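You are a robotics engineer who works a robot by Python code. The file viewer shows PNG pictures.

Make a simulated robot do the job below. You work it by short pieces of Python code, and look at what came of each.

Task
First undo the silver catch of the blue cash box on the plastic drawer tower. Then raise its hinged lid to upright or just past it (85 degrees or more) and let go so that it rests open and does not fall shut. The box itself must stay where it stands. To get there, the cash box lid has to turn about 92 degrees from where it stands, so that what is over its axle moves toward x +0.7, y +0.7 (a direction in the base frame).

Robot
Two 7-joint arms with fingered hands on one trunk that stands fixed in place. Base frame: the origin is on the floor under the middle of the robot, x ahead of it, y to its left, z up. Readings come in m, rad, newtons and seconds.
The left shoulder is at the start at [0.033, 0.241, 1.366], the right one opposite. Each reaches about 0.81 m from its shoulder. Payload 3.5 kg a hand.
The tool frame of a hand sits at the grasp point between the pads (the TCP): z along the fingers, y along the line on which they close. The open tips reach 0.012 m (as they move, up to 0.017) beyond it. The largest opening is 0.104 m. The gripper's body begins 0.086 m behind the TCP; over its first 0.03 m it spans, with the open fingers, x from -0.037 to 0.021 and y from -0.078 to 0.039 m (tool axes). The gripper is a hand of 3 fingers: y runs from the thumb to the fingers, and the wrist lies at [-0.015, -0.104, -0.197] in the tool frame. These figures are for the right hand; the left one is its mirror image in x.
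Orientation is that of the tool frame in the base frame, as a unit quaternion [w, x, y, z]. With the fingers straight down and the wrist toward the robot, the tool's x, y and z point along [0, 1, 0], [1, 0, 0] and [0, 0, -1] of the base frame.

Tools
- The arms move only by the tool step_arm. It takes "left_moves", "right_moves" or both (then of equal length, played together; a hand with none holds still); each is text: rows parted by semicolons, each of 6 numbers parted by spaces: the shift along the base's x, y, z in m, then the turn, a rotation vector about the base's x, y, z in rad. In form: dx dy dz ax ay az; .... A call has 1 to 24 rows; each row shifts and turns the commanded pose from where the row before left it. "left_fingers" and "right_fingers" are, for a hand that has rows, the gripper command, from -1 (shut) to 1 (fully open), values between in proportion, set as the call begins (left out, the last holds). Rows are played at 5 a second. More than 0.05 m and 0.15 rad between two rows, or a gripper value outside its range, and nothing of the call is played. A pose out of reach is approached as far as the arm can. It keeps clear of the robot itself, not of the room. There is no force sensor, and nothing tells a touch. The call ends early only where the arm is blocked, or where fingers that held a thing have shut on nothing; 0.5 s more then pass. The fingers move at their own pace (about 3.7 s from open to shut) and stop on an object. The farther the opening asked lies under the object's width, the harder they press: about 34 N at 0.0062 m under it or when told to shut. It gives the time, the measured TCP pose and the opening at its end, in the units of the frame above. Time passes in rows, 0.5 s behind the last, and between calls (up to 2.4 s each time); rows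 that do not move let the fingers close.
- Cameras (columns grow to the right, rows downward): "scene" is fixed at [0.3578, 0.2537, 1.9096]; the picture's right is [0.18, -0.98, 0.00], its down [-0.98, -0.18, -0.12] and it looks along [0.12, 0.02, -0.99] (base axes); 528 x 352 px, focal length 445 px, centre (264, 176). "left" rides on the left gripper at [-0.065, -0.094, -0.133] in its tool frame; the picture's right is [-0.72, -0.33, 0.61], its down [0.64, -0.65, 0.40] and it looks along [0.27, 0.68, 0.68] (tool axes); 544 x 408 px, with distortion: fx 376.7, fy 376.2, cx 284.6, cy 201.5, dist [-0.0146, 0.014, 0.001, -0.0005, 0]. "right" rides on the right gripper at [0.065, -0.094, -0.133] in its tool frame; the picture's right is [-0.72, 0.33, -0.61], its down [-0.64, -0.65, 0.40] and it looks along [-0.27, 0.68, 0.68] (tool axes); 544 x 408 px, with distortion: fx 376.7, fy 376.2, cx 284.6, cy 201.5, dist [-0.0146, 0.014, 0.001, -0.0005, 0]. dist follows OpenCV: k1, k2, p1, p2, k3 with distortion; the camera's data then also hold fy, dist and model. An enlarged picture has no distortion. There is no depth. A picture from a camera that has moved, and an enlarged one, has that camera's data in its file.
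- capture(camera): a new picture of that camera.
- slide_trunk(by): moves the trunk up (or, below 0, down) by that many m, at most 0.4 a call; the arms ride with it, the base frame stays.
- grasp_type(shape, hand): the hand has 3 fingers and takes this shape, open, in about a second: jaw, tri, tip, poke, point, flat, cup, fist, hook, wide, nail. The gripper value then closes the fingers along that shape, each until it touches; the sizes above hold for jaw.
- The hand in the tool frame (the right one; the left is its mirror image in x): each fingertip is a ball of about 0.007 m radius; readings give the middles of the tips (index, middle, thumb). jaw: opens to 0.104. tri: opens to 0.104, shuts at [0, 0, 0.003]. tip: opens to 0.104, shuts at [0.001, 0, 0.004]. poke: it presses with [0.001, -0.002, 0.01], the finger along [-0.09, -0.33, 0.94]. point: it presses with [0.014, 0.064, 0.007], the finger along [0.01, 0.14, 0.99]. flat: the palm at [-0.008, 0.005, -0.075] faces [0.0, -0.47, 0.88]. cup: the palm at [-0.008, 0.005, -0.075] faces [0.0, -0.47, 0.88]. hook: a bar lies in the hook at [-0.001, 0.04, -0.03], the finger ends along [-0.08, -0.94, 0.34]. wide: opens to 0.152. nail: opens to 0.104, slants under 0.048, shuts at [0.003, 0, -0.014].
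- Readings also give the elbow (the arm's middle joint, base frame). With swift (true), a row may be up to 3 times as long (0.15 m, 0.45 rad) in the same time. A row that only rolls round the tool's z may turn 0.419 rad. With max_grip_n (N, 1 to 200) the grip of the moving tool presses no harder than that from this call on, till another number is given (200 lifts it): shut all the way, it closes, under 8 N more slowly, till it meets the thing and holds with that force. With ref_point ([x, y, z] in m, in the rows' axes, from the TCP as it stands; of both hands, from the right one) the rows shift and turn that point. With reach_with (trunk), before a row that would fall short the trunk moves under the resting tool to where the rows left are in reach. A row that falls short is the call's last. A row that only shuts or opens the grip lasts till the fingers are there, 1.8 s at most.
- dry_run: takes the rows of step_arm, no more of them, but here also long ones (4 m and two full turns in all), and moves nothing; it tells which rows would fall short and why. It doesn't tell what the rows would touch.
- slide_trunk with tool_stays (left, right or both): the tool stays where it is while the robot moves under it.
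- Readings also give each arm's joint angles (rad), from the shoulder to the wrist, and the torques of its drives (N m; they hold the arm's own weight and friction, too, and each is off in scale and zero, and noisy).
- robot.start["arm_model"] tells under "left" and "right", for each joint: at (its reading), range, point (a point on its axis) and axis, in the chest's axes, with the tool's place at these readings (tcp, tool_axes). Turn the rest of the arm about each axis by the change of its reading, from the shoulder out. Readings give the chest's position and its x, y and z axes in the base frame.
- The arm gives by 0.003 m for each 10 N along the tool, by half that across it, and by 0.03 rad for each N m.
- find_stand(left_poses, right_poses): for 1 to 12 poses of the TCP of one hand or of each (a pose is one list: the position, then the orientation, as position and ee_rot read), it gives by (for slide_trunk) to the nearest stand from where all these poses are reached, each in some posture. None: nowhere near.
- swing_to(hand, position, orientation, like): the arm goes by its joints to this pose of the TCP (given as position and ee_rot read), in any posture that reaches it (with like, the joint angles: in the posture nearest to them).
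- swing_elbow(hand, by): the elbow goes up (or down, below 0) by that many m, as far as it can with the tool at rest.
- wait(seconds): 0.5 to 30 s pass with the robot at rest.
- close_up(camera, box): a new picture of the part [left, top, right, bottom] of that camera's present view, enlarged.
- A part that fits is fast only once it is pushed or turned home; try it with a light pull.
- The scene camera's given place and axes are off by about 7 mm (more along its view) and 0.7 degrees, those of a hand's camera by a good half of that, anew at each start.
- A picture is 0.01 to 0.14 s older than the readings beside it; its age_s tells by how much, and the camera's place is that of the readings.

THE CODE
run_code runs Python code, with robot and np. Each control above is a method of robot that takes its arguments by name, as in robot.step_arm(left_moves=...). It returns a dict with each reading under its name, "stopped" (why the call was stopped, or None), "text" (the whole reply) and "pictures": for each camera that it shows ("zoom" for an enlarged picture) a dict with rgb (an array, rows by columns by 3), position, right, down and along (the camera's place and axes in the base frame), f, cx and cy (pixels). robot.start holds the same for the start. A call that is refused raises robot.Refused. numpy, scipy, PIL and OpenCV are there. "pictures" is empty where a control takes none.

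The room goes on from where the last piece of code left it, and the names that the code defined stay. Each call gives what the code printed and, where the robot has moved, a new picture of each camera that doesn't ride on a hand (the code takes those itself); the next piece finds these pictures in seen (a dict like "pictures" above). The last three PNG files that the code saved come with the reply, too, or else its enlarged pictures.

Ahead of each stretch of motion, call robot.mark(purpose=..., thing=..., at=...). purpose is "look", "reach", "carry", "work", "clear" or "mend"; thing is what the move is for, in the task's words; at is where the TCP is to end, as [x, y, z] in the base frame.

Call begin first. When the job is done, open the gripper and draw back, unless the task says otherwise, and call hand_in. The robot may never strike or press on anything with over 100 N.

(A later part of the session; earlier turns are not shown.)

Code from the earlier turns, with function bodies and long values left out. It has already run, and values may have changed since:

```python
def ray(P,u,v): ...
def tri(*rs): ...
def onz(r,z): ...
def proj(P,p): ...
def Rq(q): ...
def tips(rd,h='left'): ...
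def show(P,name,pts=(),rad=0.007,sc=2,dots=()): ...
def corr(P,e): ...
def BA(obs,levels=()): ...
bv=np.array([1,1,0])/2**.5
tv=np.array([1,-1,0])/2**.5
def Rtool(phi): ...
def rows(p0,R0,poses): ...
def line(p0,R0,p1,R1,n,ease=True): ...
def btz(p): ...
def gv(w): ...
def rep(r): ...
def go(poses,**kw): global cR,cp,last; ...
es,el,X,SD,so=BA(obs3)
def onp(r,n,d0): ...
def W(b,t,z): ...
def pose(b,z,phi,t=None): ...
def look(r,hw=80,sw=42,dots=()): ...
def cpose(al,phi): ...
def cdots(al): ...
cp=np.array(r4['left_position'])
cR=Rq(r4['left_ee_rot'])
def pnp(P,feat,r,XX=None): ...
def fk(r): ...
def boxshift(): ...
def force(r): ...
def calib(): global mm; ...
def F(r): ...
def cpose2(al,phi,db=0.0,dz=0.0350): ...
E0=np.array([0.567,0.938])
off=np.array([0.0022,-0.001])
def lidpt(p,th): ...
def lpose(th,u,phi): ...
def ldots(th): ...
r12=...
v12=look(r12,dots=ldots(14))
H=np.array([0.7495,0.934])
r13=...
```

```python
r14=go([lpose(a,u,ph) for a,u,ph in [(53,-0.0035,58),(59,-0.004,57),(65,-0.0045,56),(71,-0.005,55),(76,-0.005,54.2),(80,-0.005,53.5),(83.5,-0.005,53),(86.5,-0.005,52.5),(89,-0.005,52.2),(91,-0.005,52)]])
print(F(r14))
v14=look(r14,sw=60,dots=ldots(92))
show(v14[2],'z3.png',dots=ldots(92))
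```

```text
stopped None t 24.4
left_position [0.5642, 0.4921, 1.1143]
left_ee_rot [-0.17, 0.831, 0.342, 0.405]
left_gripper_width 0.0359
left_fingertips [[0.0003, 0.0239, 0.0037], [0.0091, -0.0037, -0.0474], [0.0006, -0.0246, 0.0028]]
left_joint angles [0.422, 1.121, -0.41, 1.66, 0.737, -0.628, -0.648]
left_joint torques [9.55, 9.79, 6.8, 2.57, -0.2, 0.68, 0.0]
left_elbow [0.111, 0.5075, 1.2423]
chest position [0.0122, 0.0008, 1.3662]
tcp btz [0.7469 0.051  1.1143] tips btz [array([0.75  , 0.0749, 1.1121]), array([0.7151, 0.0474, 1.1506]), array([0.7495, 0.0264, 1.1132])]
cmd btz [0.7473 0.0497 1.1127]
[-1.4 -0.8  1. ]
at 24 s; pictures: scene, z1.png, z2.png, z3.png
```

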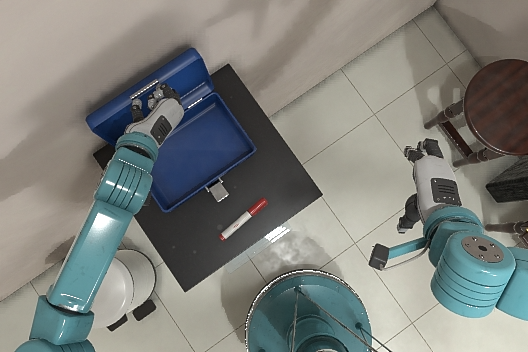

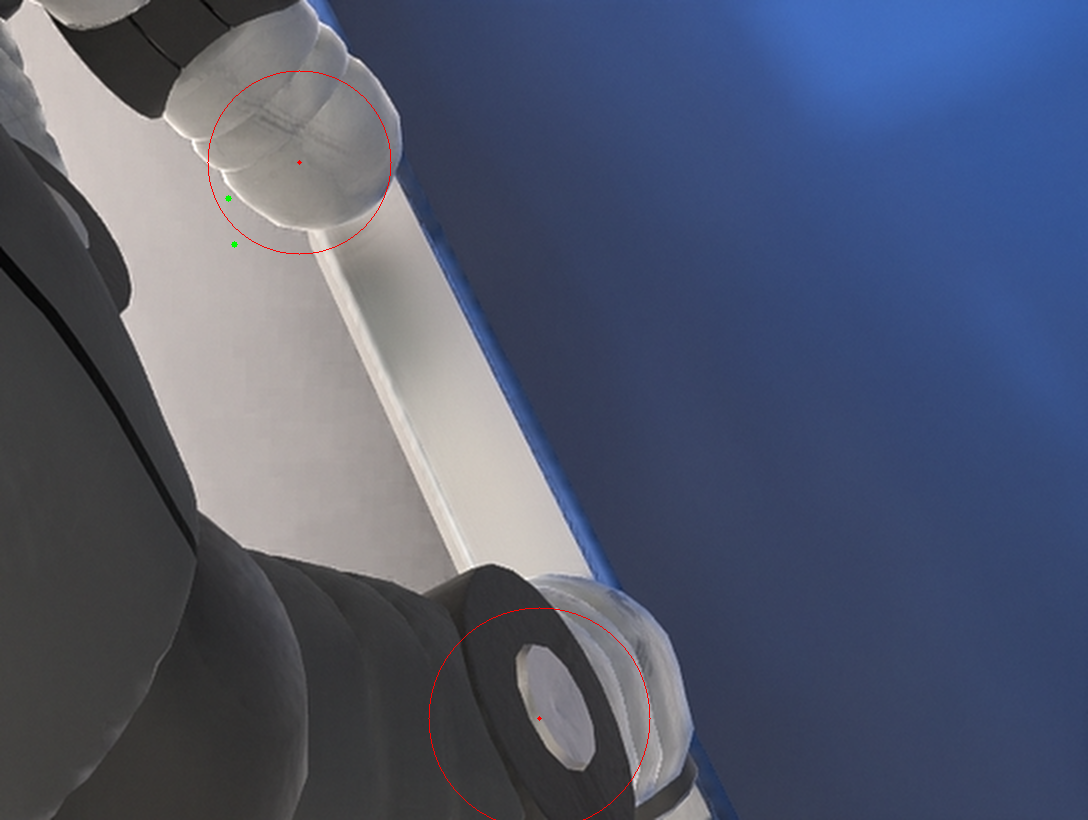

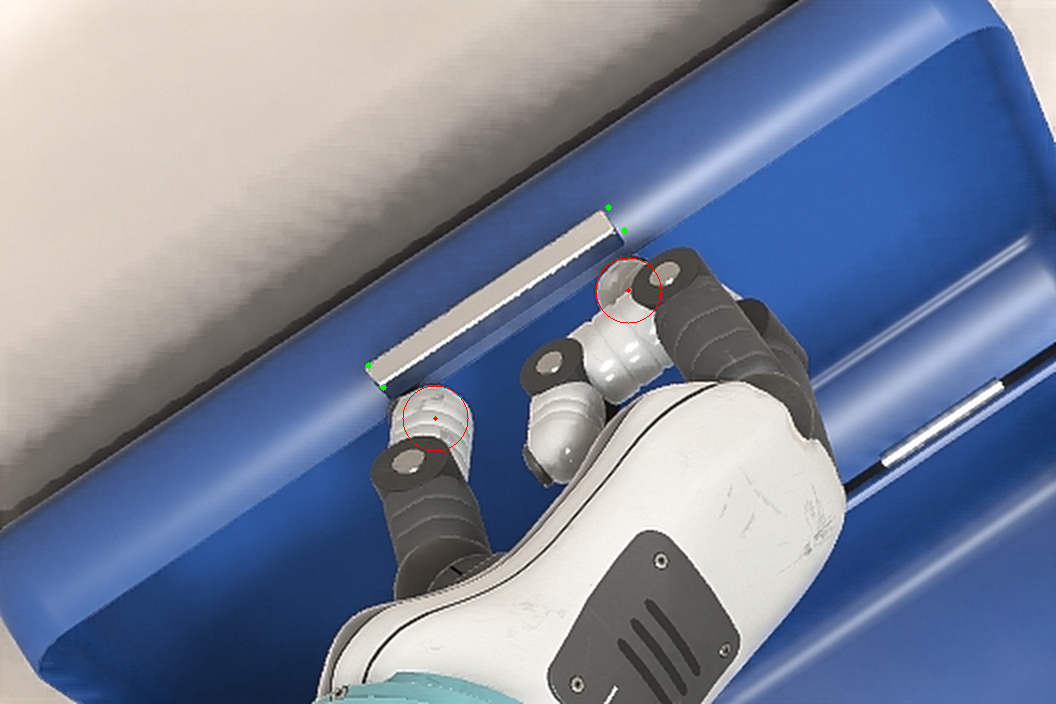

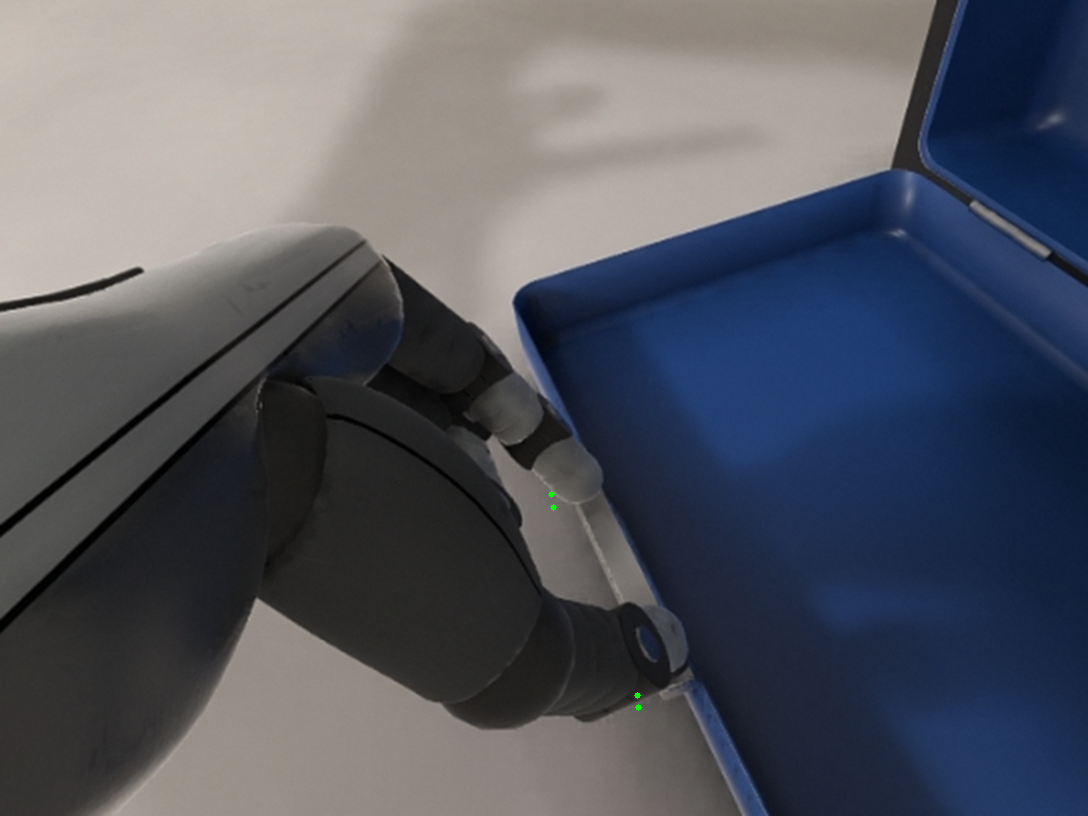

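```python
def T2(a,b):
    p,e=tri(ray(v14[2],a[0]/2,a[1]/2),ray(v14[1],b[0]/2,b[1]/2));return btz(p),round(e[0],4)
k=T2((663,697),(383,387));h1=T2((972,205),(1000,385));h2=T2((1047,255),(884,463))
print(k,h1,h2)
hh=(h1[0]+h2[0])/2
print('angle',np.degrees(np.arctan2(k[0][2]-hh[2],hh[0]-k[0][0])-np.arctan2(0.938-hh[2],hh[0]-0.567)))
a=btz(onp(ray(v14[2],540/2,280/2),tv,0.176));b=btz(onp(ray(v14[2],870/2,175/2),tv,0.176));print(a,b,np.degrees(np.arctan2(a[2]-b[2],b[0]-a[0])))
```

```text
(array([0.7626, 0.0206, 1.1105]), np.float64(0.0004)) (array([0.743 , 0.1391, 0.936 ]), np.float64(0.001)) (array([0.7427, 0.1033, 0.9366]), np.float64(0.001))
angle 95.93542764174609
[0.7577 0.176  1.0892] [0.7443 0.176  0.9525] 95.60821454480038
at 24 s; pictures: none, as the robot has not moved
```

```python
pe,Re=pose(0.60,1.21,45,0.0)
robot.mark(purpose='clear',thing='hinged lid of the cash box',at=[float(v) for v in pe])
r15=go(line(cp,cR,pe,Re,9),left_fingers=1)
fz=robot.close_up(camera='scene',box=[60,35,360,235])['pictures']['zoom']
FZ=corr(fz,es);show(FZ,'z1.png',dots=[W(*k[0]),X['bLL'],X['bRR']])
FL=corr(robot.capture(camera='left')['pictures']['left'],el);show(FL,'z2.png',dots=[W(*k[0]),W(*h1[0]),W(*h2[0])])
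fz2=robot.close_up(camera='scene',box=[180,165,294,241])['pictures']['zoom'];show(corr(fz2,es),'z3.png',dots=[X['bLL'],X['bRR']])
```

```text
stopped None t 26.5
left_position [0.4219, 0.4214, 1.2103]
left_ee_rot [-0.148, 0.853, 0.353, 0.354]
left_gripper_width 0.0904
left_fingertips [[-0.0001, 0.0581, 0.0021], [0.0091, -0.0037, -0.0474], [0.0003, -0.0601, 0.0017]]
left_joint angles [0.3, 1.963, -0.515, 2.349, 0.607, -0.524, 0.34]
left_joint torques [4.22, 10.21, 6.12, -1.0, -0.24, 0.31, -0.02]
left_elbow [0.0286, 0.5254, 1.4702]
chest position [0.0115, 0.0009, 1.3689]
tcp btz [0.5963 0.0004 1.2103] tips btz [array([0.5977, 0.0584, 1.2086]), array([ 0.5691, -0.0032,  1.2502]), array([ 0.5977, -0.0597,  1.2095])]
cmd btz [ 0.5975 -0.      1.2125]
at 28 s; pictures: scene, z1.png, z2.png, z3.png
```

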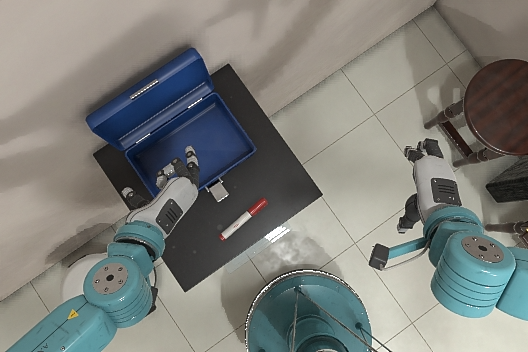

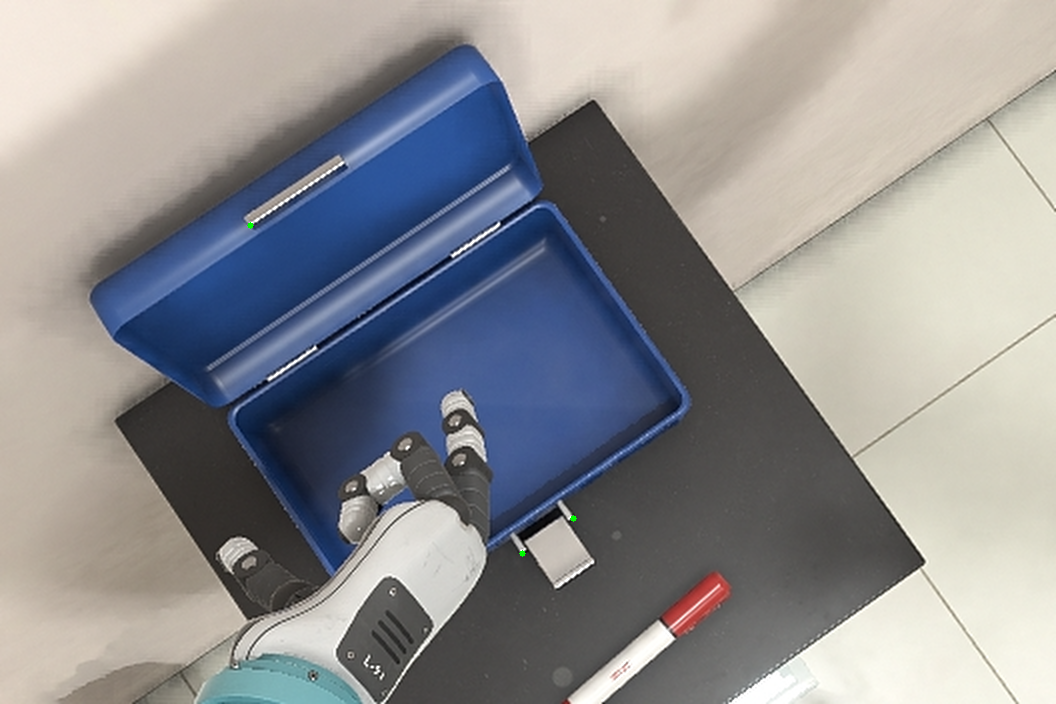

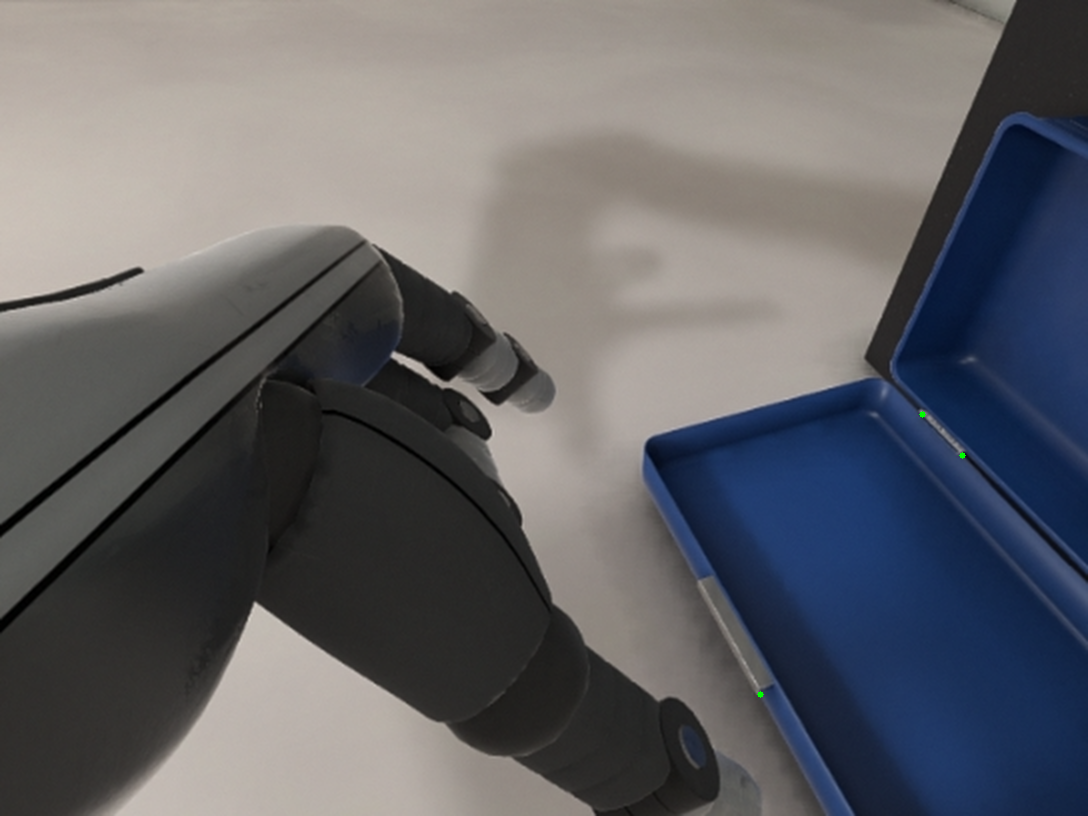

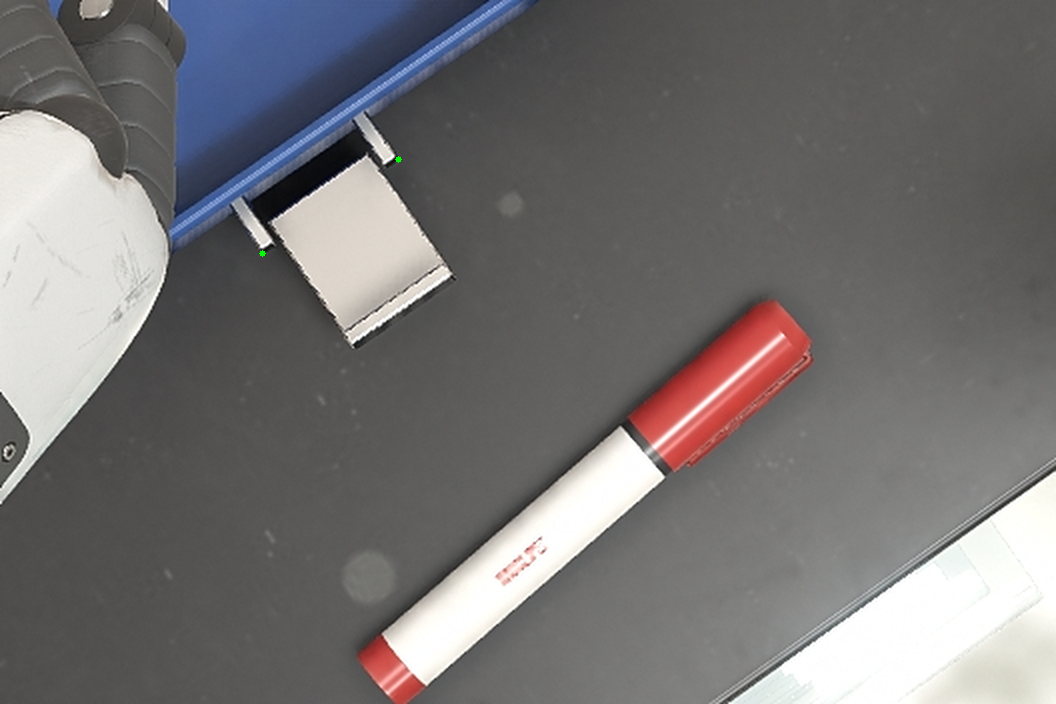

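Request:
hand_in()

```text
Handed in.
```

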